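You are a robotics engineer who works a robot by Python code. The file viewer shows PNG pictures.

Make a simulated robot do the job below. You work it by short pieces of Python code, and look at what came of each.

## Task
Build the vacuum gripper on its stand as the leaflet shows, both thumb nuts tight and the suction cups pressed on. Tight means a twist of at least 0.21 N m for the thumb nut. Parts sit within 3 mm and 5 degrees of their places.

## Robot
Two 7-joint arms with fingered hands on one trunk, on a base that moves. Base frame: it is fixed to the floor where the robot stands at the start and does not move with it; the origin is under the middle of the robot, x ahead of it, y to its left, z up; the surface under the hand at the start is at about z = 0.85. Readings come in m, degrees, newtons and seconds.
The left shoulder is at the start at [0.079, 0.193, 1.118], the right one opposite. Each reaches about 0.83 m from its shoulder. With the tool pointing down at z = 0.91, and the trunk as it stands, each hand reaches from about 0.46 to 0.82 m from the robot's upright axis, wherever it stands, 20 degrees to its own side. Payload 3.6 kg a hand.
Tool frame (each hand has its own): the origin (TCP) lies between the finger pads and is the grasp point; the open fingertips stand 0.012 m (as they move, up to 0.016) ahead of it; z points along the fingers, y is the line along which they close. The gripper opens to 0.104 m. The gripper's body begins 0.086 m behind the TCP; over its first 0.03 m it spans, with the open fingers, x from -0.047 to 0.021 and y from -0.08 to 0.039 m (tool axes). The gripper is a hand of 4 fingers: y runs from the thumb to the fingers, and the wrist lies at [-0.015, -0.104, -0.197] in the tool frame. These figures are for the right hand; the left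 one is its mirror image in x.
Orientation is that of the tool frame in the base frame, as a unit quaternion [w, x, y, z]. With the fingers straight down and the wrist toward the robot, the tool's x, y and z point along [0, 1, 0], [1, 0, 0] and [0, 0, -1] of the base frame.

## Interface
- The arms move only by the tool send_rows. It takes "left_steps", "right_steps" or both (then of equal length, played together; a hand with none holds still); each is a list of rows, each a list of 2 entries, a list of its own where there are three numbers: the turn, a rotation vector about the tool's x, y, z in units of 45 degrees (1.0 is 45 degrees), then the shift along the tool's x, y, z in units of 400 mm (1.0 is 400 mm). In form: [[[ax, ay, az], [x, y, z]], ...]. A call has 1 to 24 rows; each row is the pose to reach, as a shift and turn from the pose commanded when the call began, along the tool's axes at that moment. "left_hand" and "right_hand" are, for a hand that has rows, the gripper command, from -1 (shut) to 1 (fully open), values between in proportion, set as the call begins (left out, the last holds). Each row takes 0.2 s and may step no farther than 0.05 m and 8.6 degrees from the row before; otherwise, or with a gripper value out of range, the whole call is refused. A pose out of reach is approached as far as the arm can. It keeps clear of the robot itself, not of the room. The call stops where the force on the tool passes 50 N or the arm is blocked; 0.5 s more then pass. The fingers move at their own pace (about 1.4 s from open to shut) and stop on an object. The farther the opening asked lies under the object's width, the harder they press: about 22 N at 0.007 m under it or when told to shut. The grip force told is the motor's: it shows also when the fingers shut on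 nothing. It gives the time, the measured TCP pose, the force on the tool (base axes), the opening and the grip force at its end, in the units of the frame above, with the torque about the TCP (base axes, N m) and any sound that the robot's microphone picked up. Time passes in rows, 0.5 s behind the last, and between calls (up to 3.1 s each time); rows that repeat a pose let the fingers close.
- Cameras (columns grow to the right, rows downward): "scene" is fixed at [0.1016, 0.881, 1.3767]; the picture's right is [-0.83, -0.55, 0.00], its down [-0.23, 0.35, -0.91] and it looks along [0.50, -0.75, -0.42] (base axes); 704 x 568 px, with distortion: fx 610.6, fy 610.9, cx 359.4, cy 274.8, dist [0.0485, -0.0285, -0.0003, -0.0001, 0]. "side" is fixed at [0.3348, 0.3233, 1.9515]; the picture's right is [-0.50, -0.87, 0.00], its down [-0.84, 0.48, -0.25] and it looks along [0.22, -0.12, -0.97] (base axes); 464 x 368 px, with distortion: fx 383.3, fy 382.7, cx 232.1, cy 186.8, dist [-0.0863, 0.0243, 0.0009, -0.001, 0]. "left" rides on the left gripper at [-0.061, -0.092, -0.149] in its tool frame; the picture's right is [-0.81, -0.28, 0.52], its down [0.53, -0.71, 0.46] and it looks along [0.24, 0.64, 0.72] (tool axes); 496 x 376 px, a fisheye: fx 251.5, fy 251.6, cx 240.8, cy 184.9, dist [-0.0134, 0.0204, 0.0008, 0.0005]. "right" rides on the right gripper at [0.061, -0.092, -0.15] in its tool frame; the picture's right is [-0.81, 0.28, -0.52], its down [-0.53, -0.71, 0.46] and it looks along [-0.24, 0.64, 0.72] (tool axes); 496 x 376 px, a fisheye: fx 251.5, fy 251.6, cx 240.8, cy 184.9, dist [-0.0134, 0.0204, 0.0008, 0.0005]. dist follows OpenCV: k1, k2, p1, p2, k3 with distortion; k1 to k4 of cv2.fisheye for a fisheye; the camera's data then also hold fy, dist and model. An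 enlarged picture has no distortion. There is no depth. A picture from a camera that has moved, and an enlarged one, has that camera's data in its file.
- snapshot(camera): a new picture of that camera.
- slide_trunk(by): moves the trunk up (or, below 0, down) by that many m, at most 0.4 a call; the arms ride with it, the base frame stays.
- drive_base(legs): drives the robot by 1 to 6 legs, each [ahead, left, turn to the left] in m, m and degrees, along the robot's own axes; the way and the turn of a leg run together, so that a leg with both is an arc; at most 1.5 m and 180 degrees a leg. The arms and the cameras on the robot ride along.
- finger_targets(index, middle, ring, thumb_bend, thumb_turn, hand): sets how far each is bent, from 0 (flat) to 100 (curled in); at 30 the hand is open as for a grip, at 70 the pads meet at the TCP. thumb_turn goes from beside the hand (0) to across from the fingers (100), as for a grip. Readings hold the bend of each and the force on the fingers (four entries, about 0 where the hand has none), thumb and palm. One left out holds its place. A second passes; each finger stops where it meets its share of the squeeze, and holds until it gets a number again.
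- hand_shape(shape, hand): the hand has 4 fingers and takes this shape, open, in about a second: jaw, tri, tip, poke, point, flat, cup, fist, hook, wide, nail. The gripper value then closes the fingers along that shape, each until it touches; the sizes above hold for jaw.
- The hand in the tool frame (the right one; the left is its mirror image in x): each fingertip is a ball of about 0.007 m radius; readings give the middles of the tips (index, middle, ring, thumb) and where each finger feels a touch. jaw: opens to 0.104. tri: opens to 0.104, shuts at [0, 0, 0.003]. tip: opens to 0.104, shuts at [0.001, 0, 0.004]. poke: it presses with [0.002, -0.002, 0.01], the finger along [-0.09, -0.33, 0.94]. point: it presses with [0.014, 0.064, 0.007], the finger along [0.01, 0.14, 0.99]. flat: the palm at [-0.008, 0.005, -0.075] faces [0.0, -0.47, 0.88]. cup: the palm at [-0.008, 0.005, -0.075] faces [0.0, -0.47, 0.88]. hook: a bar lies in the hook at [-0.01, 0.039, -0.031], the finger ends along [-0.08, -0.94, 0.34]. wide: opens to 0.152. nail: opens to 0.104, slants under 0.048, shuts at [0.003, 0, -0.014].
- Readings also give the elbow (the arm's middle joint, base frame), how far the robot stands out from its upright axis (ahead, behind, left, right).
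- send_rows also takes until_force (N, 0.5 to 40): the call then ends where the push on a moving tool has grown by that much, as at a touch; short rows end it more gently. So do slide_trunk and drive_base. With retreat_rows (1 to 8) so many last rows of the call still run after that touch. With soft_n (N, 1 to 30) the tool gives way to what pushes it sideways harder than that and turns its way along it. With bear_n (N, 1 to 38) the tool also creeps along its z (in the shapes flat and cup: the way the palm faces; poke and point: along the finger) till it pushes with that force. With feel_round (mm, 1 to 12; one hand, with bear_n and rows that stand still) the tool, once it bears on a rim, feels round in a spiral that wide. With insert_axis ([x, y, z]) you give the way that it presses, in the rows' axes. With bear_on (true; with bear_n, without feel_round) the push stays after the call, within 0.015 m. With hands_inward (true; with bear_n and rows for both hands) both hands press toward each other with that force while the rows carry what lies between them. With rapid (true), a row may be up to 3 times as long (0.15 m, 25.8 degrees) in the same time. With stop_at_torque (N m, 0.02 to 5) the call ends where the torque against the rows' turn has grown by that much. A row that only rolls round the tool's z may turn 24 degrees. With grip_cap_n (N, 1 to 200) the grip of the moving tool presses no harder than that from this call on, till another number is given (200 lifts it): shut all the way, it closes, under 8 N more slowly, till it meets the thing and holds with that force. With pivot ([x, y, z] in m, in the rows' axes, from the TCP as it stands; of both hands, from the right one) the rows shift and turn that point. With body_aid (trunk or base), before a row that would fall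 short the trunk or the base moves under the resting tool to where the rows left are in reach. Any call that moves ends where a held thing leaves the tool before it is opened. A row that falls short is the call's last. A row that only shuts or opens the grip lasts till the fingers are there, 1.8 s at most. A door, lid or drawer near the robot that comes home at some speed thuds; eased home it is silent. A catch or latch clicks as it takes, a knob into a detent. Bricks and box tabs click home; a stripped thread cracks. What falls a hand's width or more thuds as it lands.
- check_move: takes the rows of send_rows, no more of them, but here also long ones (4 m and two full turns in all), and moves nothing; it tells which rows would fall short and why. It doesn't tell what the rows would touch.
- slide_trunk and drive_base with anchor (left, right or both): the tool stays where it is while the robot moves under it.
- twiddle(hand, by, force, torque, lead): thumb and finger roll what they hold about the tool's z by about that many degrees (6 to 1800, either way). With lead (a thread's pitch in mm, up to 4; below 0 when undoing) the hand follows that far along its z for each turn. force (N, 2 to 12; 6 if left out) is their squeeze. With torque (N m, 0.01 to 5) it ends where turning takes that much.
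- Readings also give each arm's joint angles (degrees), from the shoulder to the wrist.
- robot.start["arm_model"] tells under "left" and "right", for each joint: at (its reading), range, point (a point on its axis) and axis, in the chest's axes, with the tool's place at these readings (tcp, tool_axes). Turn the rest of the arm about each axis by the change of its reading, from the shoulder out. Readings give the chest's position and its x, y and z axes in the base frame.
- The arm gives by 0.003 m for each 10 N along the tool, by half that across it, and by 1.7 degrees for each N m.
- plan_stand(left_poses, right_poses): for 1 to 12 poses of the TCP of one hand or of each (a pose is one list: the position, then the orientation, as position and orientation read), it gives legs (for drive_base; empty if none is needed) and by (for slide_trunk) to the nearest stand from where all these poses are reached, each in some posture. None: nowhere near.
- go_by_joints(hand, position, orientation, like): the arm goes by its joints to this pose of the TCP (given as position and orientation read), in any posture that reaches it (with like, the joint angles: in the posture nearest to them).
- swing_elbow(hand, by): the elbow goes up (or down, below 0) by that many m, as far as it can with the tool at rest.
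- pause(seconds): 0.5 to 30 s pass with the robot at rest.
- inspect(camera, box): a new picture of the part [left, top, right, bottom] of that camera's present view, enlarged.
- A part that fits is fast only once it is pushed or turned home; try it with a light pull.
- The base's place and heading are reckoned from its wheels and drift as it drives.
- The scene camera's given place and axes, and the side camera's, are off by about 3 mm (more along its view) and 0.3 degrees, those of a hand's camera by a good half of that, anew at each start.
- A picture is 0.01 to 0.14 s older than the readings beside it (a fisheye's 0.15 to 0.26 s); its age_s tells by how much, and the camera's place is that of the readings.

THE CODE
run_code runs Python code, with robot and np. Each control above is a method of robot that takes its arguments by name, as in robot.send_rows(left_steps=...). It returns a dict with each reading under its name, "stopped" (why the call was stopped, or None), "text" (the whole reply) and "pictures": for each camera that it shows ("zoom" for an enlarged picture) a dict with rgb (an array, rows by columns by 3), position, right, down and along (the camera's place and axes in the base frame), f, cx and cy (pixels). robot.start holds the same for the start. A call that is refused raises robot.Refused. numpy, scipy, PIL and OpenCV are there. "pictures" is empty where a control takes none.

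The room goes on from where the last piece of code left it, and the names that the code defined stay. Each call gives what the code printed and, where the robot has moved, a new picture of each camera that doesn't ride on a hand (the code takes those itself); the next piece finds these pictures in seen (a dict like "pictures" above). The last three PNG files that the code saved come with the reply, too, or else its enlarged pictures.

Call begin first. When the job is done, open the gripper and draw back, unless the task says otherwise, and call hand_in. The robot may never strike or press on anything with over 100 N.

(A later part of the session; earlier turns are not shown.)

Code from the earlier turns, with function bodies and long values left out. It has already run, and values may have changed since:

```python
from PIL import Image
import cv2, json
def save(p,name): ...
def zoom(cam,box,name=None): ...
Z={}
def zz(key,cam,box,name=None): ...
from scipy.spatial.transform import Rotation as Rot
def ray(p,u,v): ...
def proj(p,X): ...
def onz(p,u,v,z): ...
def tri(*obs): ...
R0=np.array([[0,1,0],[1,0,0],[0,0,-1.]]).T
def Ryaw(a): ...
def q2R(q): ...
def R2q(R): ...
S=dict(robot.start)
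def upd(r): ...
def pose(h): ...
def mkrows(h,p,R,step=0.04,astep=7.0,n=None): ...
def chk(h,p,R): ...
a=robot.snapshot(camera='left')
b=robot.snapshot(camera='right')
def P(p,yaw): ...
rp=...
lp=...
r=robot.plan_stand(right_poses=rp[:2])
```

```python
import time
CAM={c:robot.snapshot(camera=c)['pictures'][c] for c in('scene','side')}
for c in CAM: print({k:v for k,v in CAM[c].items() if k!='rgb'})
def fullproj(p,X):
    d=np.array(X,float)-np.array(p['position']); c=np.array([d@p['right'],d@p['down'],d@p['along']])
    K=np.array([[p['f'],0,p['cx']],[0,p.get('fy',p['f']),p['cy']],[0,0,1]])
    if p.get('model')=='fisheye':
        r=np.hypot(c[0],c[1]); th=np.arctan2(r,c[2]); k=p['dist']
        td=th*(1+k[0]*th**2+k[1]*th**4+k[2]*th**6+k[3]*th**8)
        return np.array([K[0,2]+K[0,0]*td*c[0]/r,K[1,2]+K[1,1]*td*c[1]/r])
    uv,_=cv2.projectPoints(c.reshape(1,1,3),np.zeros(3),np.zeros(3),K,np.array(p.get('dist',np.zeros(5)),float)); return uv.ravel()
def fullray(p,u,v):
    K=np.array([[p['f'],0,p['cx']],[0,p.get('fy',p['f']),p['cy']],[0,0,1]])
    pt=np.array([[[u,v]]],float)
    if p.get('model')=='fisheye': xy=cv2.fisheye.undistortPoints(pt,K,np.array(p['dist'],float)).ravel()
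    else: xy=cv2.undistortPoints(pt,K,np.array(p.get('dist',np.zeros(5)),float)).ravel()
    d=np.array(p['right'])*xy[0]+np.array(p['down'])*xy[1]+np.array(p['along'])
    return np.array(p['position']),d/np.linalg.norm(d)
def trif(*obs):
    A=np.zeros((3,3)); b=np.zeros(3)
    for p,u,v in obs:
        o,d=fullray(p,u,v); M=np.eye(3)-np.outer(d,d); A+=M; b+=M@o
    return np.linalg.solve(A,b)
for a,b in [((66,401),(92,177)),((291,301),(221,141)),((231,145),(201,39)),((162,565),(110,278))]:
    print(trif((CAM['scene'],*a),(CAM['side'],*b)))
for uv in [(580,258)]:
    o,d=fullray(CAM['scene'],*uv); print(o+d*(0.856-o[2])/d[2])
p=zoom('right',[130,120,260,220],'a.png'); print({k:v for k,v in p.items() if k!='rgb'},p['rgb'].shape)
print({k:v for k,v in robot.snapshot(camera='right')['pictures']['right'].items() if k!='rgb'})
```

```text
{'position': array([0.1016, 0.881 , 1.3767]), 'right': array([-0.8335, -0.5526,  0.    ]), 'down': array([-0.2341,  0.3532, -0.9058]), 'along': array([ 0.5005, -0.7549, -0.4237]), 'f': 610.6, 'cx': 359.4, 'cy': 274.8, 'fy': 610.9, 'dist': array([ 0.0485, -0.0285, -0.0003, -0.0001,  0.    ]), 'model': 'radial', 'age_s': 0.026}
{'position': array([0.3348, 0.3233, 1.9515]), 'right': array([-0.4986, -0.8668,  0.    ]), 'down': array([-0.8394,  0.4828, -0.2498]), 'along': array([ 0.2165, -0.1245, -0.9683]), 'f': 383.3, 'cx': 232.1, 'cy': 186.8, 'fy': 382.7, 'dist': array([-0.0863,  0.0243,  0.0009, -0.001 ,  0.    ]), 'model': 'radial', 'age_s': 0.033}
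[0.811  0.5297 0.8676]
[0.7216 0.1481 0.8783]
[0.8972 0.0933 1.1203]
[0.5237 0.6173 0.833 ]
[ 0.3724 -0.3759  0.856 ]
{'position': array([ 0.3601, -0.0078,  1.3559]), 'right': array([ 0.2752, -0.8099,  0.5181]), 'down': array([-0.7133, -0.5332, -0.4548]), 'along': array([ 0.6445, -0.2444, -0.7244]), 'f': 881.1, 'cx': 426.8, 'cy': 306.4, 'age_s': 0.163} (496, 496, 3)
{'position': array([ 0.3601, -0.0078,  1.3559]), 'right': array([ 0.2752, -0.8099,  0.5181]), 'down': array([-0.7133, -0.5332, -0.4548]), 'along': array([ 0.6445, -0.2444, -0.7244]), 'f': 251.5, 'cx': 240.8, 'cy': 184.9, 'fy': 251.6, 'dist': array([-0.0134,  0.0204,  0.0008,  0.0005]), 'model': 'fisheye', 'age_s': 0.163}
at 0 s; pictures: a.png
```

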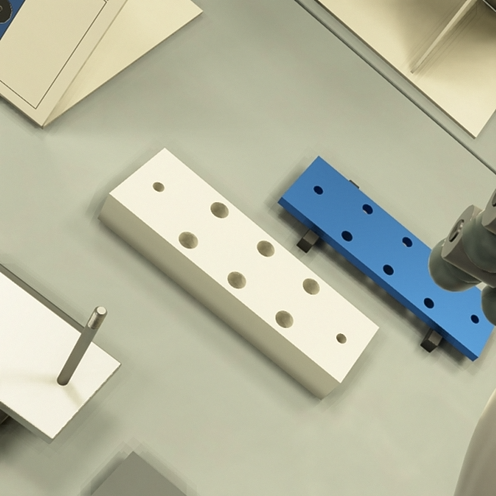

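```python
from scipy import ndimage as ndi
from scipy.optimize import least_squares
SZ={'scene':(704,568),'side':(464,368),'left':(496,376),'right':(496,376)}
def camnow(c):
    if c in('scene','side'): return CAM[c]
    return robot.snapshot(camera=c)['pictures'][c]
def look(c,X,half,base=None,name=None):
    """zoom on 3D point X (or list of points), margin half metres"""
    base=base or camnow(c); X=np.atleast_2d(X)
    uv=np.array([fullproj(base,x) for x in X]); dist=np.linalg.norm(X.mean(0)-base['position'])
    m=half*base['f']/dist; W,H=SZ[c]
    lo=uv.min(0)-m; hi=uv.max(0)+m
    box=[max(0,lo[0]),max(0,lo[1]),min(W,hi[0]+1),min(H,hi[1]+1)]
    if box[2]-box[0]<8 or box[3]-box[1]<8: return None
    p=zoom(c,box,name); p['cam']=c; return p
def projN(p,X):
    d=X-np.array(p['position']); z=d@p['along']
    return p['cx']+p['f']*(d@p['right'])/z, p['cy']+p.get('fy',p['f'])*(d@p['down'])/z
def rectify(p,C,half,res=0.0001):
    n=int(round(half/res)); g=np.arange(-n,n+1)*res
    # image up = +x, image left = +y
    X=np.zeros((2*n+1,2*n+1,3)); X[...,0]=C[0]-g[:,None]; X[...,1]=C[1]-g[None,:]; X[...,2]=C[2]
    u,v=projN(p,X)
    return cv2.remap(p['rgb'],u.astype('f4'),v.astype('f4'),cv2.INTER_CUBIC), n
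def fitcircle(p,C,r,search=0.006,res=0.0001,sign=1,rtol=0.0007):
    """sign=+1: brighter outside; -1: brighter inside; 0: any colour edge"""
    im,n=rectify(p,C,r+search+0.003,res); f=im.astype('f4')
    f=cv2.GaussianBlur(f,(0,0),2.0)
    if sign: f=np.log(f.mean(2,keepdims=True)+20)
    gx=np.stack([cv2.Sobel(f[...,k],cv2.CV_32F,1,0) for k in range(f.shape[2])],-1); gy=np.stack([cv2.Sobel(f[...,k],cv2.CV_32F,0,1) for k in range(f.shape[2])],-1)
    th=np.linspace(0,2*np.pi,48,endpoint=False); s=int(search/res); best=(-1e9,)
    for rr in np.arange(r-rtol,r+rtol+1e-6,0.0002)/res:
        acc=np.zeros((2*s+1,2*s+1),'f4')
        for t in th:
            dx,dy=int(round(rr*np.cos(t))),int(round(rr*np.sin(t)))
            sl=(slice(n+dy-s,n+dy+s+1),slice(n+dx-s,n+dx+s+1))
            g=gx[sl]*np.cos(t)+gy[sl]*np.sin(t)
            g=np.maximum(sign*g[...,0],0) if sign else np.linalg.norm(g,axis=-1)
            acc+=np.sqrt(g)
        i=np.unravel_index(acc.argmax(),acc.shape)
        if acc[i]>best[0]: best=(acc[i],i[1]-s+n,i[0]-s+n,rr)
    _,cx,cy,rr=best
    th=np.linspace(0,2*np.pi,90,endpoint=False)
    for it in range(2):
        rs=rr+np.arange(-7,7.01,0.25)
        U=(cx+np.cos(th)[:,None]*rs).astype('f4'); V=(cy+np.sin(th)[:,None]*rs).astype('f4')
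        ff=cv2.GaussianBlur(im.astype('f4'),(0,0),1.5)
        pr=cv2.remap(ff,U,V,cv2.INTER_LINEAR); d=np.gradient(ndi.gaussian_filter1d(pr,3,axis=1,mode='nearest'),axis=1)
        d=sign*d.mean(2) if sign else np.linalg.norm(d,axis=2)
        k=d.argmax(1); w=d.max(1); ok=(k>1)&(k<len(rs)-2)&(w>0.15*np.median(w))
        if ok.sum()<20: return None
        px=cx+np.cos(th)*rs[k]; py=cy+np.sin(th)*rs[k]
        sol=least_squares(lambda a:np.hypot(px[ok]-a[0],py[ok]-a[1])-a[2],[cx,cy,rr],loss='cauchy',f_scale=1.0)
        cx,cy,rr=sol.x
    e=np.abs(np.hypot(px-cx,py-cy)-rr); q=float(np.mean(ok&(e<2.0)))
    Xc=np.array([C[0]-(cy-n)*res,C[1]-(cx-n)*res,C[2]])
    vis=im.copy(); cv2.circle(vis,(int(cx*16),int(cy*16)),int(rr*16),(255,0,0),1,cv2.LINE_AA,4)
    return dict(X=Xc,r=rr*res,q=q,vis=vis)
def tile(ims,w=8,s=150):
    ims=[cv2.resize(i,(s,s),interpolation=cv2.INTER_AREA) for i in ims]
    while len(ims)%w: ims.append(np.zeros((s,s,3),'u1'))
    return np.vstack([np.hstack(ims[i:i+w]) for i in range(0,len(ims),w)])
F={}
for i,(x,y) in enumerate([(0.7408,0.0341),(0.7146,-0.119),(0.7516,-0.0057),(0.7451,-0.0451),(0.7388,-0.0846),(0.7164,0.0),(0.7101,-0.0395),(0.7036,-0.0788)]): F['w%d'%i]=[np.array([x,y,0.8868]),0.004 if i<2 else 0.0065,1]
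for i,(x,y) in enumerate([(0.8287,-0.0586),(0.8066,-0.2123),(0.8407,-0.0983),(0.8352,-0.1379),(0.8295,-0.1771),(0.8051,-0.0929),(0.8001,-0.1328),(0.7936,-0.1716)]): F['b%d'%i]=[np.array([x,y,0.8772]),0.004 if i<2 else 0.0045,1]
for i,(x,y,r) in enumerate([(0.7226,0.4902,.004),(0.5696,0.5159,.004),(0.6838,0.4967,.008),(0.6463,0.5032,.0127),(0.6087,0.5094,.008)]): F['k%d'%i]=[np.array([x,y,0.8862]),r,1]
for i,(x,y) in enumerate([(0.6082,0.3062),(0.5996,0.2635)]): F['n%d'%i]=[np.array([x,y,0.8809]),0.003,1]
t0=time.time(); vis=[]
for c in ('scene','side'):
    for g in 'wbkn':
        ks=[k for k in F if k[0]==g]
        p=look(c,[F[k][0] for k in ks],0.025)
        for k in ks:
            o=fitcircle(p,F[k][0],F[k][1],sign=F[k][2])
            if o: vis.append(o['vis']); print(c,k,o['X'],round(o['r']*1000,2),round(o['q'],2))
Image.fromarray(tile(vis)).save('a.png'); print(time.time()-t0)
```

```text
scene w0 [0.7427 0.0348 0.8868] 3.79 1.0
scene w1 [ 0.7169 -0.1186  0.8868] 3.78 1.0
scene w2 [ 0.7541 -0.0057  0.8868] 6.39 1.0
scene w3 [ 0.7475 -0.045   0.8868] 6.37 1.0
scene w4 [ 0.7409 -0.0844  0.8868] 6.37 0.91
scene w5 [0.7181 0.0002 0.8868] 5.74 0.46
scene w6 [ 0.7121 -0.0387  0.8868] 6.38 1.0
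scene w7 [ 0.7054 -0.0781  0.8868] 6.38 0.99
scene b0 [ 0.8306 -0.0579  0.8772] 3.8 1.0
scene b1 [ 0.8089 -0.2119  0.8772] 3.79 1.0
scene b2 [ 0.8431 -0.098   0.8772] 4.48 0.98
scene b3 [ 0.8375 -0.1375  0.8772] 4.49 1.0
scene b4 [ 0.8319 -0.177   0.8772] 4.48 1.0
scene b5 [ 0.8075 -0.0927  0.8772] 4.48 0.92
scene b6 [ 0.802  -0.1322  0.8772] 4.48 1.0
scene b7 [ 0.7964 -0.1717  0.8772] 4.49 0.99
scene k0 [0.7245 0.4907 0.8862] 3.82 1.0
scene k1 [0.5712 0.5168 0.8862] 3.84 1.0
scene k2 [0.6851 0.4974 0.8862] 7.89 1.0
scene k3 [0.6478 0.5037 0.8862] 12.35 1.0
scene k4 [0.6104 0.5101 0.8862] 7.9 1.0
scene n0 [0.6102 0.3072 0.8809] 3.49 0.7
scene n1 [0.6017 0.2646 0.8809] 3.56 0.66
side w0 [0.7391 0.0331 0.8868] 3.74 1.0
side w1 [ 0.713  -0.12    0.8868] 3.73 1.0
side w2 [ 0.7504 -0.0072  0.8868] 6.32 1.0
side w3 [ 0.7437 -0.0465  0.8868] 6.33 1.0
side w4 [ 0.737  -0.0857  0.8868] 6.33 1.0
side w5 [ 0.7151 -0.0012  0.8868] 6.33 1.0
side w6 [ 0.7084 -0.0404  0.8868] 6.34 1.0
side w7 [ 0.7017 -0.0797  0.8868] 6.34 1.0
side b0 [ 0.8265 -0.0592  0.8772] 3.74 1.0
side b1 [ 0.8045 -0.2129  0.8772] 3.74 1.0
side b2 [ 0.8389 -0.0992  0.8772] 4.48 1.0
side b3 [ 0.8332 -0.1386  0.8772] 4.46 1.0
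side b4 [ 0.8276 -0.178   0.8772] 4.47 1.0
side b5 [ 0.8034 -0.094   0.8772] 4.43 1.0
side b6 [ 0.7978 -0.1334  0.8772] 4.44 1.0
side b7 [ 0.7921 -0.1728  0.8772] 4.43 1.0
side k0 [0.7216 0.4894 0.8862] 3.73 1.0
side k1 [0.5685 0.5151 0.8862] 3.73 1.0
side k2 [0.6823 0.496  0.8862] 7.84 1.0
side k3 [0.6449 0.5022 0.8862] 12.35 1.0
side k4 [0.6077 0.5085 0.8862] 7.86 1.0
side n0 [0.6068 0.3051 0.8809] 3.72 0.71
side n1 [0.5981 0.2624 0.8809] 3.78 0.68
15.174659490585327
at 0 s; pictures: a.png
```

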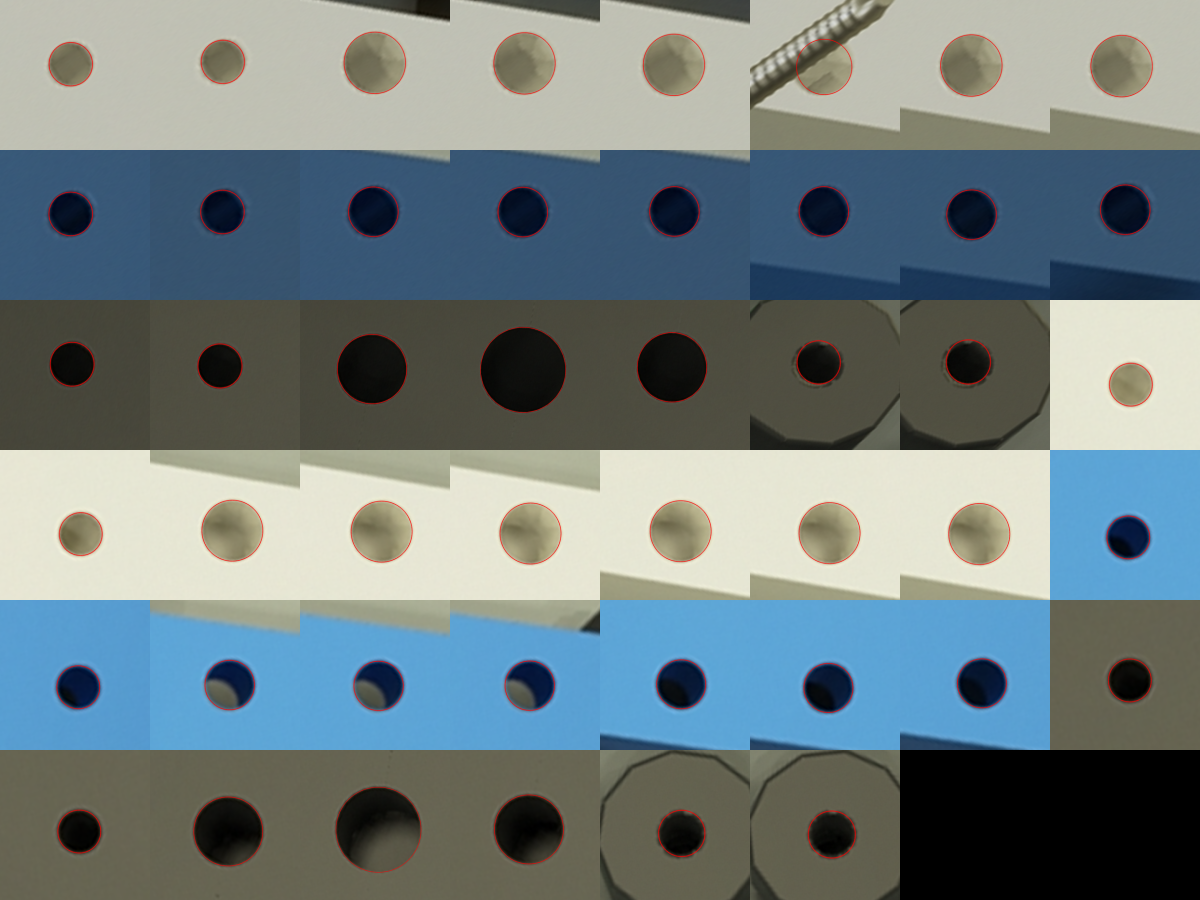

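```python
def brief(r,h):
    return f"t={r['t']} stop={r['stopped']} p={np.array(r[h+'_position'])} F={r[h+'_contact_force']} T={r[h+'_torque']} w={r[h+'_grip_width']} gf={r[h+'_gripper_force']}"+(' SOUND '+str([(k,v) for k,v in r.items() if 'sound' in k or 'hear' in k]) if any('sound' in k or 'hear' in k for k in r) else '')
def move(h,p,R=None,step=0.04,astep=7.0,n=None,hand=None,quiet=False,extra=0,**kw):
    if R is None: R=pose(h)[1]
    elif np.isscalar(R): R=Ryaw(R)
    rows=mkrows(h,p,R,step,astep,n)
    while len(rows)>24-extra:
        r=upd(robot.send_rows(**{h+'_steps':rows[:20]},**({h+'_hand':hand} if hand is not None else {}),**kw))
        if r['stopped']: print('STOP',r['text']); return r
        rows=mkrows(h,p,R,step,astep)
    rows=rows+[rows[-1]]*extra
    r=upd(robot.send_rows(**{h+'_steps':rows},**({h+'_hand':hand} if hand is not None else {}),**kw))
    pp,RR=pose(h); e=np.linalg.norm(pp-p)*1000; ea=np.degrees(Rot.from_matrix(RR.T@R).magnitude())
    if not quiet or r['stopped'] or e>3: print(h,brief(r,h),'err %.1fmm %.2fdeg'%(e,ea))
    return r
OBS=[]
def collect(c,groups='wbkn',search=0.007,tag=None):
    base=camnow(c); vis=[]; nn=0
    for g in groups:
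        ks=[k for k in F if k[0]==g]
        W,H=SZ[c]
        ks=[k for k in ks if (F[k][0]-base['position'])@base['along']>0.05 and 10<fullproj(base,F[k][0])[0]<W-10 and 10<fullproj(base,F[k][0])[1]<H-10]
        if not ks: continue
        try: p=look(c,[F[k][0] for k in ks],0.02,base)
        except robot.Refused as e: print('ref',e); continue
        if p is None: continue
        for k in ks:
            o=fitcircle(p,F[k][0],F[k][1],sign=F[k][2],search=search)
            if o and o['q']>(0.88 if g!='n' else 0.6) and abs(o['r']-F[k][1])<0.0006:
                d=o['X']-p['position']; cam=np.array([p['right'],p['down'],p['along']])
                OBS.append(dict(cam=c,k=k,pos=np.array(p['position']),R=cam.T,d=d/np.linalg.norm(d),tag=tag,dist=np.linalg.norm(d))); vis.append(o['vis']); nn+=1
    print(c,tag,'found',nn); return vis
for k in F:
    if F[k][1]==0.004: F[k][1]=0.0038
    if F[k][1]==0.0065: F[k][1]=0.0064
    if F[k][1]==0.0127: F[k][1]=0.0124
    if k[0]=='n': F[k][1]=0.0035
collect('scene',tag='sc'); collect('side',tag='si'); collect('left',tag='L0'); collect('right',tag='R0')
r=move('right',[0.60,-0.20,1.10],-8); print(r['text'])
v=collect('right',tag='R1')
Image.fromarray(tile(v)).save('a.png'); save(camnow('right'),'b.png')
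```

```text
scene sc found 22
side si found 23
left L0 found 19
right R0 found 17
right t=1.9 stop=None p=[ 0.6007 -0.2011  1.0998] F=[1.0, 0.2, -0.4] T=[0.01, -0.02, 0.05] w=0.1038 gf=0.1 err 1.3mm 0.34deg
t: 1.9
left_position: [0.3336, 0.3148, 1.2148]
left_orientation: [0.0, 0.707, 0.707, 0.0]
left_contact_force: [0.0, 0.0, 1.1]
left_torque: [0.01, 0.03, -0.05]
left_grip_width: 0.1037
left_gripper_force: 0.0
left_shape: jaw
left_bend: [30.0, 30.0, 30.0, 30.0, 97.0]
left_finger forces: [0.1, 0.0, 0.0, 0.0, 0.0, 0.0]
left_fingertips: [[-0.0056, 0.0575, 0.0024], [0.0112, 0.0581, 0.0035], [0.0284, 0.0595, 0.0002], [-0.0005, -0.0592, 0.0022]]
left_joint angles: [46.7, 106.9, 41.8, 117.9, 112.8, -98.5, 38.7]
left_elbow: [0.074, 0.4869, 1.2234]
right_position: [0.6007, -0.2011, 1.0998]
right_orientation: [-0.001, 0.753, 0.658, -0.001]
right_contact_force: [1.0, 0.2, -0.4]
right_torque: [0.01, -0.02, 0.05]
right_grip_width: 0.1038
right_gripper_force: 0.1
right_shape: jaw
right_bend: [30.0, 30.0, 30.0, 30.0, 97.0]
right_finger forces: [0.0, 0.0, 0.0, 0.0, 0.0, 0.0]
right_fingertips: [[0.0056, 0.058, 0.0027], [-0.0112, 0.0591, 0.0045], [-0.0283, 0.0589, -0.0002], [-0.0005, -0.0593, 0.0026]]
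right_joint angles: [138.6, 45.2, -80.3, 93.4, 72.8, -89.7, 53.7]
right_elbow: [0.3074, -0.3948, 1.188]
right joints allow a turn about the tool's z of: [100.0, -110.0]
trunk travel left (down, up): [-0.35, 0.186]
robot x, y, heading: [-0.003, 0.0021, -0.2]
stands out: [0.676, 0.274, 0.559, 0.464]
chest position: [0.0623, -0.0007, 1.126]
chest axes: [[0.8502, -0.0001, -0.5264], [0.0, 1.0, -0.0002], [0.5264, 0.0002, 0.8502]]
right R1 found 13
at 2 s; pictures: scene, side, a.png, b.png
```

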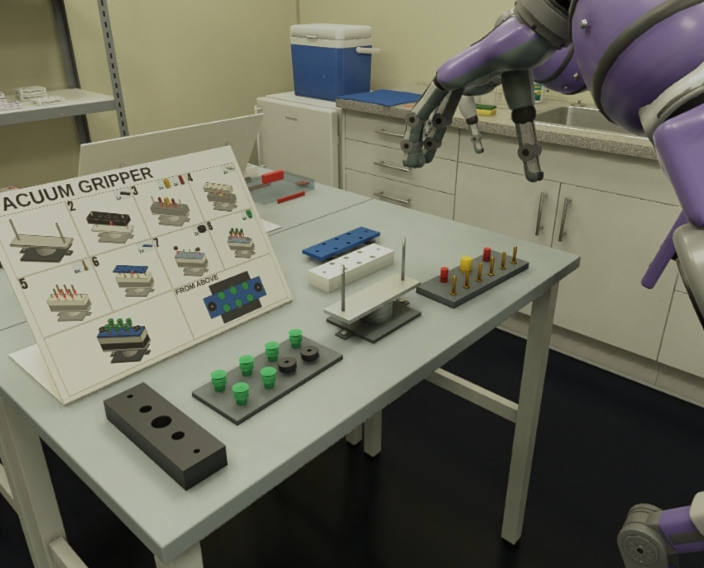

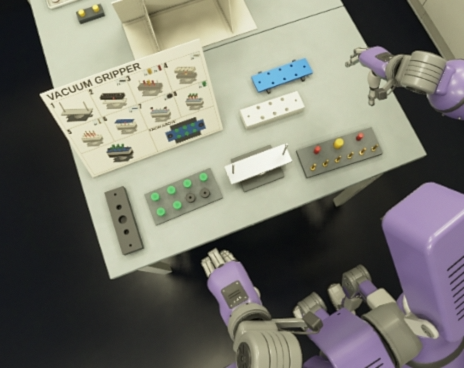

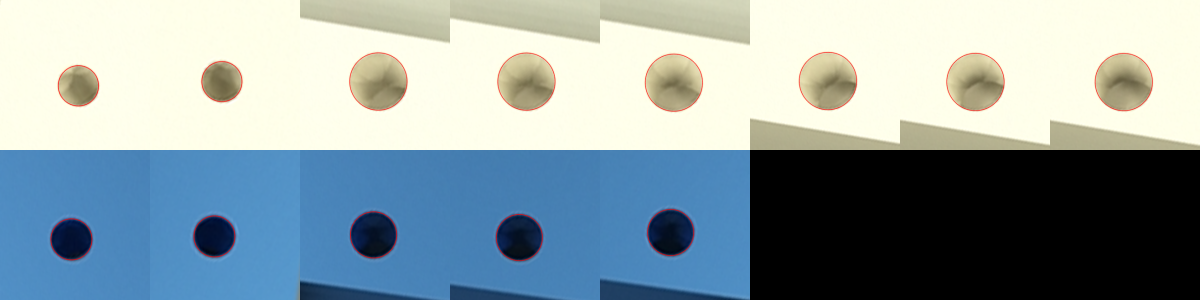

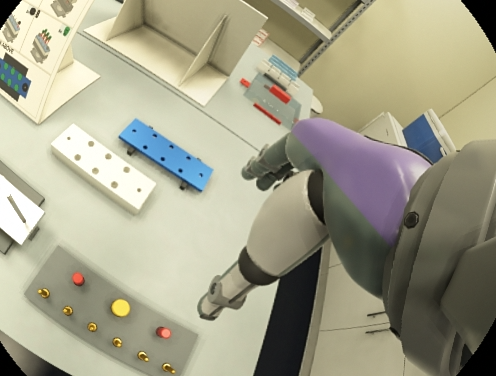

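```python
def Rt(yaw,tx=0,ty=0): return Ryaw(yaw)@Rot.from_euler('xy',[tx,ty],degrees=True).as_matrix()
poses=[([0.68,-0.16,0.98],Rt(-8)),([0.72,-0.16,0.98],Rt(50)),([0.72,-0.06,1.0],Rt(80)),([0.64,-0.02,1.05],Rt(-40)),([0.66,-0.12,1.03],Rt(10,-15,10)),([0.56,0.05,1.06],Rt(20)),([0.58,0.16,1.06],Rt(45))]
for i,(p_,R_) in enumerate(poses):
    t=chk('right',p_,R_)
    if not t.startswith('every'): print(i,t); continue
    move('right',p_,R_,extra=1); collect('right',tag='R%d'%(i+2))
    print(S['right_joint angles'])
```

```text
right t=3.2 stop=None p=[ 0.6795 -0.1576  0.979 ] F=[0.2, 0.5, -0.1] T=[-0.02, -0.01, -0.01] w=0.1038 gf=0.1 err 2.6mm 0.16deg
right R2 found 13
[124.6, 33.6, -84.8, 78.9, 61.3, -75.4, 55.6]
right t=5.4 stop=None p=[ 0.7197 -0.1612  0.9819] F=[-0.1, -0.1, -0.1] T=[0.01, -0.01, 0.0] w=0.1038 gf=0.1 err 2.3mm 0.33deg
right R3 found 11
[121.2, 20.7, -68.5, 33.6, 95.1, -72.4, -40.2]
2 right hand would fall short: row 2, 3, 4, 5, 6 (row 2: the arm is stretched; short by 0.004 m and 1.0 degrees; no clear posture reaches the last pose from here; it does with the base 0.1 m ahead and 0.0 to the left; it does with the tool turned by [-5.0, -30.0, 0.0] degrees about the base axes; with body_aid the robot looks for a place from which the rows are in reach)
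right fingertips at the last pose, as now bent (base frame): [[0.724, -0.002, 0.996], [0.741, -0.004, 0.995], [0.758, -0.007, 0.999], [0.71, -0.118, 0.997]]
right t=8.7 stop=None p=[ 0.64   -0.0211  1.0488] F=[-0.1, 0.6, 0.0] T=[0.03, 0.02, -0.02] w=0.1038 gf=0.0 err 1.6mm 0.48deg
right R5 found 13
[136.8, 5.7, -88.9, 64.2, 64.4, -102.6, 92.2]
right t=10.9 stop=None p=[ 0.6611 -0.1184  1.0301] F=[0.1, -0.3, -0.3] T=[0.0, -0.01, 0.01] w=0.1038 gf=0.1 err 1.9mm 0.23deg
right R6 found 12
[127.2, 44.7, -83.5, 95.8, 62.5, -56.7, 54.0]
right t=12.5 stop=None p=[0.5594 0.0514 1.0605] F=[-0.1, 0.2, -0.3] T=[-0.01, 0.0, 0.0] w=0.1038 gf=0.1 err 1.6mm 0.48deg
right R7 found 12
[136.3, 18.5, -83.6, 92.7, 74.4, -79.5, 56.3]
right t=13.9 stop=None p=[0.5795 0.1597 1.0626] F=[-0.1, 0.3, 0.3] T=[-0.02, 0.03, 0.03] w=0.1038 gf=0.1 err 2.7mm 0.58deg
right R8 found 16
[134.4, 1.8, -80.4, 67.7, 83.7, -69.2, 23.5]
at 14 s; pictures: scene, side, 108_zoom.png, 109_zoom.png, 110_zoom.png
```

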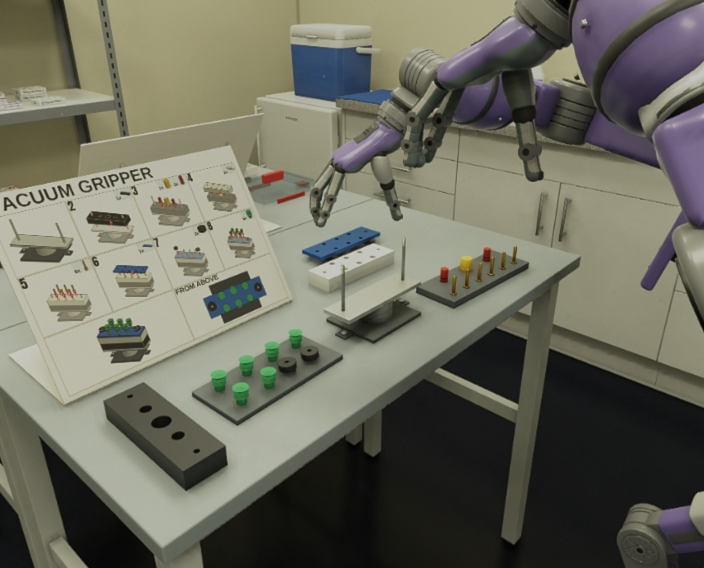

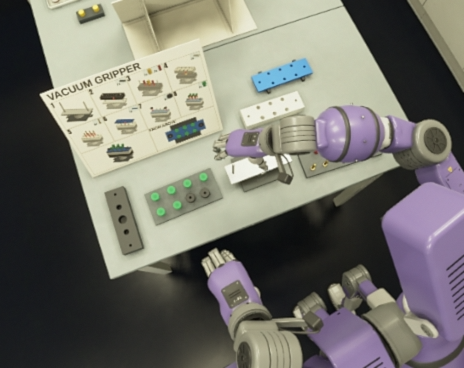

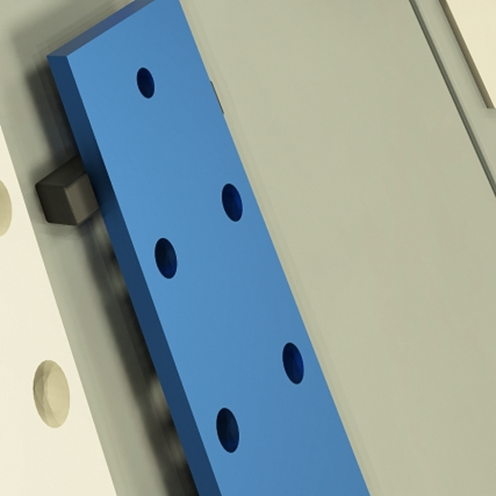

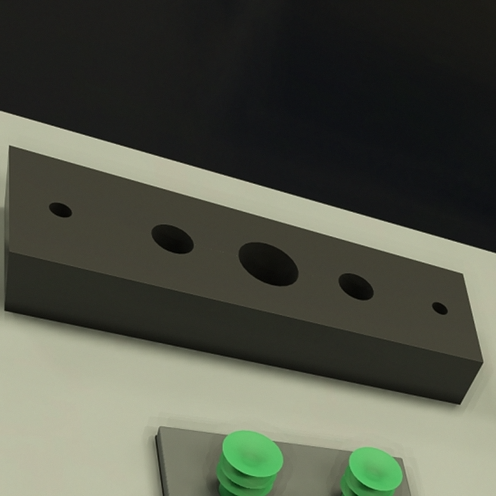

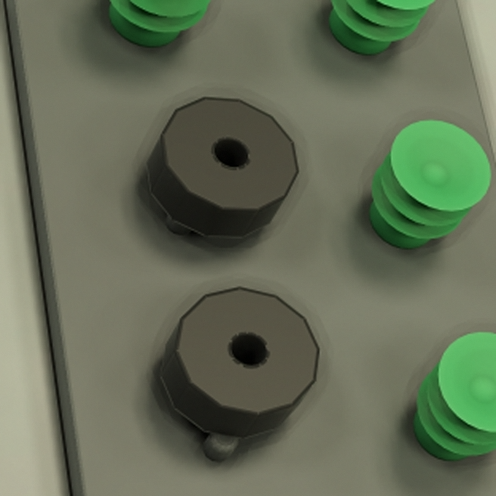

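```python
move('right',[0.55,-0.22,1.10],0)
collect('right',tag='R9')
poses=[([0.52,0.30,1.10],Rt(-10)),([0.56,0.12,1.06],Rt(-10)),([0.64,0.0,1.06],Rt(-30)),([0.58,0.1,1.07],Rt(25)),([0.56,0.36,1.0],Rt(-8)),([0.56,0.40,1.0],Rt(40)),([0.58,0.46,1.0],Rt(80))]
for i,(p_,R_) in enumerate(poses):
    t=chk('left',p_,R_)
    if not t.startswith('every'): print(i,t); continue
    move('left',p_,R_,extra=1); collect('left',tag='L%d'%(i+1))
    print(S['left_joint angles'])
save(camnow('left'),'a.png')
```

```text
right t=16.3 stop=None p=[ 0.5468 -0.2212  1.0987] F=[0.5, 0.7, 0.7] T=[0.03, -0.01, -0.02] w=0.1039 gf=0.0 err 3.7mm 0.42deg
right R9 found 13
left t=18.0 stop=None p=[0.5186 0.2995 1.1014] F=[-0.7, -0.5, -0.6] T=[0.0, 0.03, 0.03] w=0.1038 gf=0.0 err 2.0mm 0.23deg
left L1 found 19
[11.3, 119.3, 36.2, 105.3, 105.3, -59.8, 24.0]
left t=19.6 stop=None p=[0.5619 0.1185 1.0597] F=[0.0, 0.3, 0.1] T=[-0.03, -0.02, 0.0] w=0.1038 gf=0.1 err 2.4mm 0.36deg
left L2 found 22
[-11.1, 142.1, 54.8, 105.2, 94.3, -54.7, 54.9]
2 left hand would fall short: row 4, 5, 6 (row 4: joint 2 at its end (1 is at the shoulder); short by 0.022 m and 3.0 degrees; another posture of the arm reaches the last pose; with body_aid the robot looks for a place from which the rows are in reach)
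left fingertips at the last pose, as now bent (base frame): [[0.687, -0.033, 1.056], [0.696, -0.018, 1.055], [0.706, -0.004, 1.059], [0.589, 0.031, 1.057]]
3 left hand would fall short: row 6 (row 6: joint 2 at its end (1 is at the shoulder); short by 0.007 m and 7.0 degrees; another posture of the arm reaches the last pose; with body_aid the robot looks for a place from which the rows are in reach)
left fingertips at the last pose, as now bent (base frame): [[0.635, 0.121, 1.067], [0.628, 0.137, 1.066], [0.622, 0.152, 1.07], [0.526, 0.077, 1.067]]
left t=21.6 stop=None p=[0.5597 0.362  1.0016] F=[0.8, 0.1, 0.1] T=[0.04, -0.01, -0.02] w=0.1038 gf=0.0 err 2.6mm 0.56deg
left L5 found 14
[-10.0, 110.6, 44.9, 98.7, 94.2, -53.0, 18.2]
left t=23.3 stop=None p=[0.5602 0.4002 0.9985] F=[-0.2, 0.7, 0.8] T=[0.0, 0.02, -0.02] w=0.1038 gf=0.1 err 1.5mm 0.47deg
left L6 found 6
[-8.6, 118.9, 40.0, 101.0, 74.1, -70.9, 77.9]
left t=24.8 stop=None p=[0.581  0.4594 0.9994] F=[-0.6, -0.1, -0.4] T=[0.02, 0.0, 0.01] w=0.1038 gf=0.1 err 1.3mm 0.60deg
left L7 found 6
[-18.3, 132.7, 39.1, 77.2, 83.2, -84.5, 100.7]
at 25 s; pictures: scene, side, a.png
```

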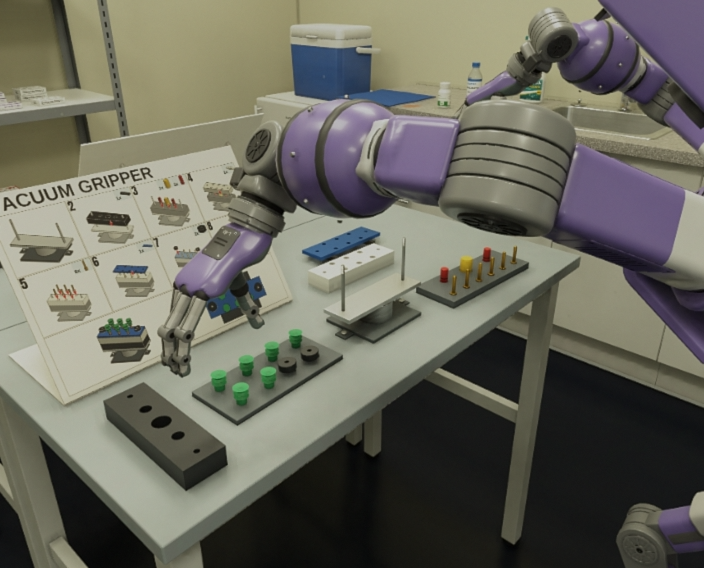

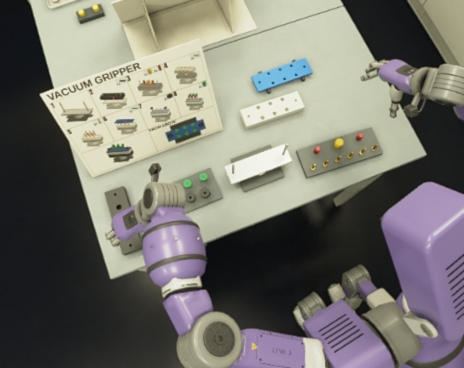

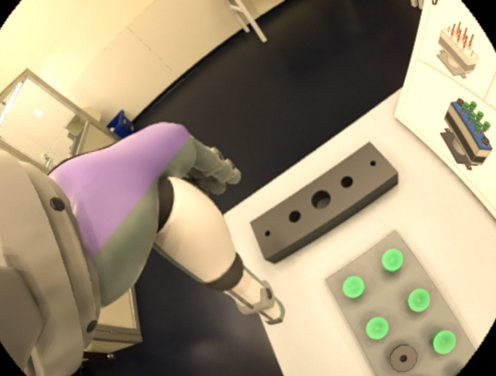

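```python
cams=['left','right','scene','side']; keys=list(F)
def bundle(OBS,pose_sig=(0.0004,0.0008)):
    tags=sorted({o['tag'] for o in OBS if o['cam'] in('left','right')})
    ci=np.array([cams.index(o['cam']) for o in OBS]); ki=np.array([keys.index(o['k']) for o in OBS]); ti=np.array([tags.index(o['tag']) if o['tag'] in tags else len(tags) for o in OBS])
    pos=np.array([o['pos'] for o in OBS]); Rm=np.array([o['R'] for o in OBS]); dc=np.array([o['R'].T@o['d'] for o in OBS]); dist=np.array([o['dist'] for o in OBS])
    X0=np.array([F[k][0] for k in keys]); nk=len(keys); nt=len(tags)
    sig=np.where(np.array([o['k'][0]=='n' for o in OBS]),0.0003,0.0001)
    def unpack(a): return a[:24].reshape(4,6),a[24:24+3*nk].reshape(nk,3),a[24+3*nk:].reshape(nt,6)
    def res(a,raw=False):
        c,X,T=unpack(a); T=np.vstack([T,np.zeros(6)])
        cc=c[ci]+T[ti]
        o=pos+np.einsum('nij,nj->ni',Rm,cc[:,:3]); d=np.einsum('nij,nj->ni',Rm,Rot.from_rotvec(cc[:,3:]).apply(dc))
        v=X0[ki]+X[ki]-o; e=v-d*np.sum(v*d,1,keepdims=True)
        if raw: return e
        pri=np.array([[.002]*3+[.003]*3]*2+[[.004]*3+[.005]*3]*2)
        return np.concatenate([(e/sig[:,None]).ravel(),(c/pri).ravel(),(T[:-1,:3]/pose_sig[0]).ravel(),(T[:-1,3:]/pose_sig[1]).ravel()])
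    s=least_squares(res,np.zeros(24+3*nk+6*nt),loss='soft_l1',x_scale=0.001)
    c,X,T=unpack(s.x); e=np.linalg.norm(res(s.x,True),axis=1)
    print('rms mm',np.sqrt(np.mean(e**2))*1000,'max',e.max()*1000)
    for i,cn in enumerate(cams): print(cn,c[i,:3]*1000,np.degrees(c[i,3:]))
    for t,tt in zip(tags,T): print(t,np.round(tt[:3]*1000,2),np.round(np.degrees(tt[3:]),3))
    return c,X0+X
cc,XX=bundle(OBS)
for k,x in zip(keys,XX): print(k,x)
print(np.linalg.norm(XX[0]-XX[1]),np.linalg.norm(XX[8]-XX[9]),np.linalg.norm(XX[16]-XX[17]))
```

```text
rms mm 0.21541074090367046 max 1.9590694223135365
left [-0.0001  0.1866  0.397 ] [0.0567 0.0002 0.0707]
right [0.1051 0.7957 0.4671] [-0.0893  0.1463  0.0351]
scene [ 2.4277  1.7175 -7.5145] [-0.1649 -0.0255 -0.2118]
side [-0.3583  0.6543 -2.3474] [-0.0117 -0.0641 -0.1065]
L0 [ 0.05 -0.09  0.11] [ 0.038 -0.039 -0.022]
L1 [-0.89  0.18 -0.13] [-0.142 -0.02  -0.078]
L2 [ 0.43 -2.21  0.49] [-0.171 -0.019  0.016]
L5 [-0.1   0.52  0.61] [-0.018  0.008 -0.108]
L6 [ 0.45  0.15 -2.25] [0.731 0.772 2.008]
L7 [-0.19 -0.14 -0.26] [0.047 0.012 0.72 ]
R0 [ 0.03 -0.6   0.19] [0.012 0.023 0.138]
R1 [ 0.47  0.01 -0.14] [-0.04   0.024 -0.003]
R2 [ 0.29  0.19 -0.01] [-0.044  0.049 -0.059]
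R3 [ 0.28 -1.    0.1 ] [0.051 0.005 0.052]
R5 [ 0.1   0.02 -0.19] [ 0.138 -0.052 -0.069]
R6 [-0.56  0.47  1.12] [ 0.002 -0.039 -0.093]
R7 [-0.01  0.54  0.17] [-0.143  0.073  0.093]
R8 [-0.24 -0.36 -0.88] [-0.058 -0.013 -0.018]
R9 [-0.83  0.19 -0.11] [ 0.213 -0.051  0.021]
w0 [0.742  0.0334 0.8807]
w1 [ 0.7159 -0.1207  0.881 ]
w2 [ 0.7535 -0.0071  0.8808]
w3 [ 0.7467 -0.0467  0.8808]
w4 [ 0.74   -0.0862  0.8809]
w5 [ 0.7179 -0.0011  0.8808]
w6 [ 0.7112 -0.0407  0.8809]
w7 [ 0.7045 -0.0802  0.8809]
b0 [ 0.8306 -0.0596  0.8707]
b1 [ 0.8083 -0.2143  0.8711]
b2 [ 0.8431 -0.0999  0.8707]
b3 [ 0.8373 -0.1395  0.8709]
b4 [ 0.8316 -0.1792  0.8709]
b5 [ 0.8073 -0.0948  0.8708]
b6 [ 0.8016 -0.1344  0.8709]
b7 [ 0.7959 -0.1741  0.871 ]
k0 [0.7236 0.4932 0.8797]
k1 [0.5692 0.5188 0.8798]
k2 [0.684  0.4998 0.8797]
k3 [0.6464 0.5059 0.8798]
k4 [0.6088 0.5122 0.8798]
n0 [0.6084 0.3074 0.8745]
n1 [0.5997 0.2643 0.8748]
0.1562929423438317 0.15632143554127498 0.1564691005841225
at 25 s; pictures: none, as the robot has not moved
```

```python
for t in ('L5','L6','L7','L2'):
    print(t,[ (o['k'],np.round((o['pos']+o['d']*(XX[keys.index(o['k'])][2]-o['pos'][2])/o['d'][2]-XX[keys.index(o['k'])])[:2]*1000,1).tolist()) for o in OBS if o['tag']==t])
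O2=[o for o in OBS if o['k'][0]!='n' or o['cam'] in('scene','side')]
cc,XX=bundle(O2)
for k,x in zip(keys,XX): print(k,x)
```

```text
L5 [('w0', [0.3, -1.3]), ('w1', [0.0, -1.2]), ('w2', [0.3, -1.3]), ('w3', [0.2, -1.3]), ('w4', [0.1, -1.2]), ('w5', [0.2, -1.2]), ('w6', [0.1, -1.2]), ('w7', [0.1, -1.2]), ('b0', [0.2, -1.2]), ('b2', [0.2, -1.2]), ('b5', [0.1, -1.2]), ('k1', [0.0, 0.4]), ('k4', [0.2, 0.3]), ('n1', [0.2, -0.7])]
L6 [('k0', [-4.7, 7.9]), ('k2', [-5.1, 6.0]), ('k3', [-5.2, 4.2]), ('k4', [-5.4, 2.4]), ('n0', [4.5, 3.2]), ('n1', [6.7, 3.0])]
L7 [('k0', [1.3, 1.7]), ('k1', [0.8, -0.8]), ('k2', [1.1, 1.1]), ('k3', [1.0, 0.4]), ('k4', [0.9, -0.2]), ('n0', [4.2, -0.1])]
L2 [('w0', [-0.9, 0.9]), ('w1', [-0.6, 0.3]), ('w2', [-0.7, 0.7]), ('w3', [-0.7, 0.6]), ('w4', [-0.6, 0.4]), ('w5', [-0.8, 0.8]), ('w6', [-0.8, 0.6]), ('w7', [-0.7, 0.5]), ('b0', [-0.3, 0.5]), ('b1', [0.1, -0.2]), ('b2', [-0.1, 0.3]), ('b3', [-0.0, 0.2]), ('b4', [0.0, 0.0]), ('b5', [-0.2, 0.4]), ('b6', [-0.2, 0.2]), ('b7', [-0.1, 0.1]), ('k0', [-1.5, 0.1]), ('k2', [-1.5, 0.1]), ('k3', [-1.5, 0.1]), ('k4', [-1.4, 0.0]), ('n0', [-1.4, 0.9]), ('n1', [-1.3, 0.9])]
rms mm 0.1274734154599406 max 0.307683169347565
left [ 0.3012 -0.3014  0.3239] [ 0.0001 -0.038   0.0857]
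right [0.0037 1.0628 0.6448] [-0.0696  0.1269  0.0484]
scene [ 3.1634  0.9213 -7.7844] [-0.2137 -0.0576 -0.2102]
side [ 0.9358  0.7467 -2.034 ] [-0.0147 -0.1284 -0.1066]
L0 [0.05 0.07 0.05] [ 0.055 -0.027 -0.022]
L1 [-0.8  0.5 -0.1] [-0.117 -0.017 -0.079]
L2 [ 0.44 -1.65  0.67] [-0.131 -0.014  0.016]
L5 [-0.06  0.77  0.52] [-0.004  0.01  -0.107]
L6 [ 0.75 -3.69 -3.64] [0.084 0.712 1.688]
L7 [-0.37  0.04 -0.24] [ 0.016 -0.006  0.669]
R0 [ 0.09 -0.51  0.22] [0.014 0.019 0.143]
R1 [ 0.41  0.   -0.12] [-0.046  0.021 -0.003]
R2 [ 0.23  0.16 -0.03] [-0.047  0.041 -0.058]
R3 [ 0.23 -1.19  0.08] [0.05  0.003 0.051]
R5 [ 0.18  0.01 -0.14] [ 0.124 -0.065 -0.081]
R6 [-0.59  0.49  1.06] [-0.003 -0.039 -0.083]
R7 [-0.04  0.66  0.13] [-0.121  0.081  0.098]
R8 [-0.24 -0.29 -1.02] [-0.036 -0.001 -0.019]
R9 [-0.88  0.16 -0.09] [ 0.206 -0.054  0.023]
w0 [0.7419 0.0335 0.8805]
w1 [ 0.7158 -0.1205  0.8807]
w2 [ 0.7533 -0.007   0.8806]
w3 [ 0.7466 -0.0465  0.8806]
w4 [ 0.7399 -0.086   0.8807]
w5 [ 0.7177 -0.001   0.8806]
w6 [ 0.711  -0.0405  0.8807]
w7 [ 0.7043 -0.08    0.8807]
b0 [ 0.8305 -0.0594  0.8704]
b1 [ 0.8083 -0.2142  0.8707]
b2 [ 0.843  -0.0997  0.8705]
b3 [ 0.8372 -0.1393  0.8706]
b4 [ 0.8315 -0.179   0.8706]
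b5 [ 0.8072 -0.0946  0.8705]
b6 [ 0.8015 -0.1343  0.8706]
b7 [ 0.7958 -0.1739  0.8707]
k0 [0.7234 0.4933 0.8798]
k1 [0.569  0.5187 0.8799]
k2 [0.6838 0.4998 0.8798]
k3 [0.6462 0.5059 0.8798]
k4 [0.6086 0.5122 0.8798]
n0 [0.6082 0.3073 0.8747]
n1 [0.5995 0.2643 0.8748]
at 25 s; pictures: none, as the robot has not moved
```

```python
upd(robot.pause(seconds=1.0)); print(brief(S,'left'))
collect('left',tag='L7b')
for t in ('L7','L7b'):
    print(t,[ (o['k'],np.round((o['pos']+o['d']*(XX[keys.index(o['k'])][2]-o['pos'][2])/o['d'][2]-XX[keys.index(o['k'])])[:2]*1000,1).tolist()) for o in OBS if o['tag']==t])
print([ (o['pos'],o['R']) for o in OBS if o['tag']=='L7'][0]);print([ (o['pos'],o['R']) for o in OBS if o['tag']=='L7b'][0])
```

```text
t=25.8 stop=None p=[0.5796 0.4582 0.9989] F=[-0.1, 0.2, -0.4] T=[0.01, 0.01, -0.01] w=0.1038 gf=0.1
left L7b found 6
L7 [('k0', [1.4, 1.6]), ('k1', [1.0, -0.8]), ('k2', [1.3, 1.0]), ('k3', [1.1, 0.4]), ('k4', [1.1, -0.2]), ('n0', [4.5, 0.0])]
L7b [('k0', [0.6, -3.8]), ('k1', [0.6, -3.7]), ('k2', [0.5, -3.8]), ('k3', [0.5, -3.8]), ('k4', [0.5, -3.7]), ('n0', [0.5, -3.7])]
(array([0.6273, 0.3597, 1.1484]), array([[ 0.7465, -0.6507, -0.1385],
       [-0.4085, -0.6126,  0.6766],
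       [-0.5251, -0.4487, -0.7232]]))
(array([0.6259, 0.358 , 1.1483]), array([[ 0.7455, -0.6525, -0.1356],
       [-0.411 , -0.6102,  0.6772],
       [-0.5247, -0.4492, -0.7231]]))
at 26 s; pictures: scene, side, 153_zoom.png, 154_zoom.png
```

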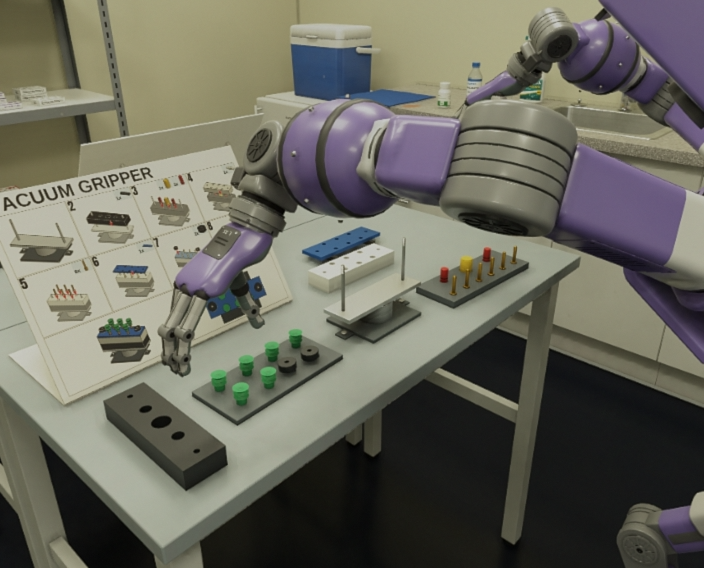

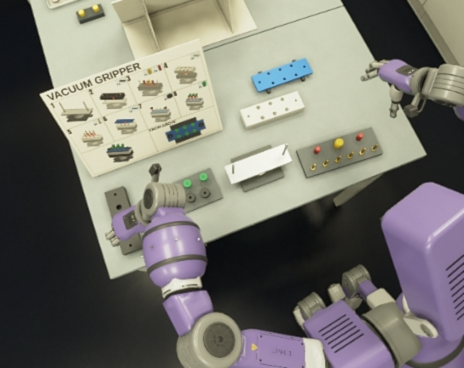

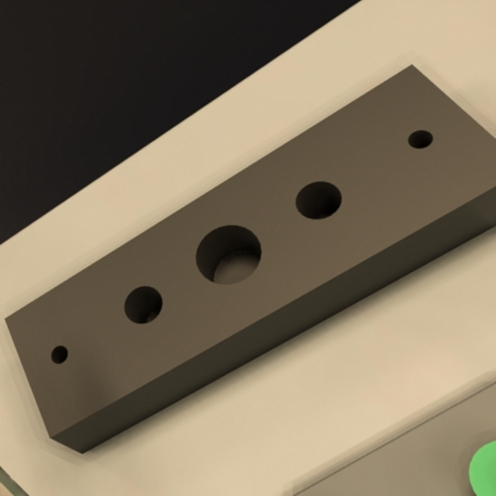

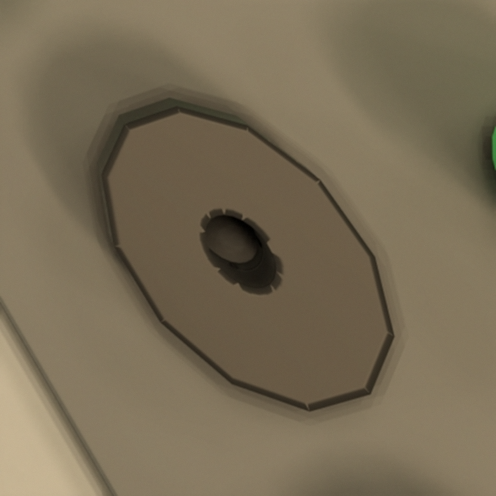

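```python
move('left',[0.50,0.34,1.16],10)
try:
    r=upd(robot.go_by_joints(hand='left',position=[0.50,0.30,1.16],orientation=R2q(Ryaw(10)),like=[138,45,-80,93,73,-90,54])); print(r['text'])
except robot.Refused as e: print(e)
```

```text
left t=28.4 stop=None p=[0.5007 0.341  1.1609] F=[1.4, 0.1, 0.2] T=[0.0, -0.04, 0.01] w=0.1038 gf=0.0 err 1.5mm 0.38deg
t: 33.1
left_position: [0.501, 0.2991, 1.161]
left_orientation: [-0.002, 0.643, 0.766, -0.002]
left_contact_force: [1.0, 0.3, -0.1]
left_torque: [0.0, 0.05, 0.0]
left_grip_width: 0.1038
left_gripper_force: 0.2
left_shape: jaw
left_bend: [30.0, 30.0, 30.0, 30.0, 97.0]
left_finger forces: [0.0, 0.0, 0.0, 0.0, 0.1, 0.0]
left_fingertips: [[-0.0056, 0.0575, 0.0024], [0.0112, 0.0581, 0.0035], [0.0284, 0.0595, 0.0002], [-0.0005, -0.0592, 0.0022]]
left_joint angles: [148.4, 64.0, -76.5, 105.1, 82.7, -99.6, 47.9]
left_elbow: [0.2225, 0.4611, 1.1946]
right_position: [0.5487, -0.2212, 1.0991]
right_orientation: [-0.003, 0.707, 0.707, -0.004]
right_contact_force: [0.2, 0.2, -0.2]
right_torque: [-0.01, -0.03, 0.0]
right_grip_width: 0.1039
right_gripper_force: 0.1
right_shape: jaw
right_bend: [30.0, 30.0, 30.0, 30.0, 97.0]
right_finger forces: [0.0, 0.0, 0.0, 0.0, 0.0, 0.1]
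right_fingertips: [[0.0056, 0.058, 0.0027], [-0.0112, 0.0591, 0.0045], [-0.0283, 0.0589, -0.0002], [-0.0005, -0.0593, 0.0026]]
right_joint angles: [140.6, 55.5, -80.2, 105.4, 79.0, -88.1, 49.1]
right_elbow: [0.2683, -0.4344, 1.1829]
trunk travel left (down, up): [-0.346, 0.191]
robot x, y, heading: [-0.003, 0.0021, -0.2]
stands out: [0.624, 0.274, 0.53, 0.503]
chest position: [0.0637, 0.0, 1.1267]
chest axes: [[0.8507, 0.0001, -0.5257], [0.0, 1.0, 0.0001], [0.5257, -0.0001, 0.8507]]
at 33 s; pictures: scene, side
```

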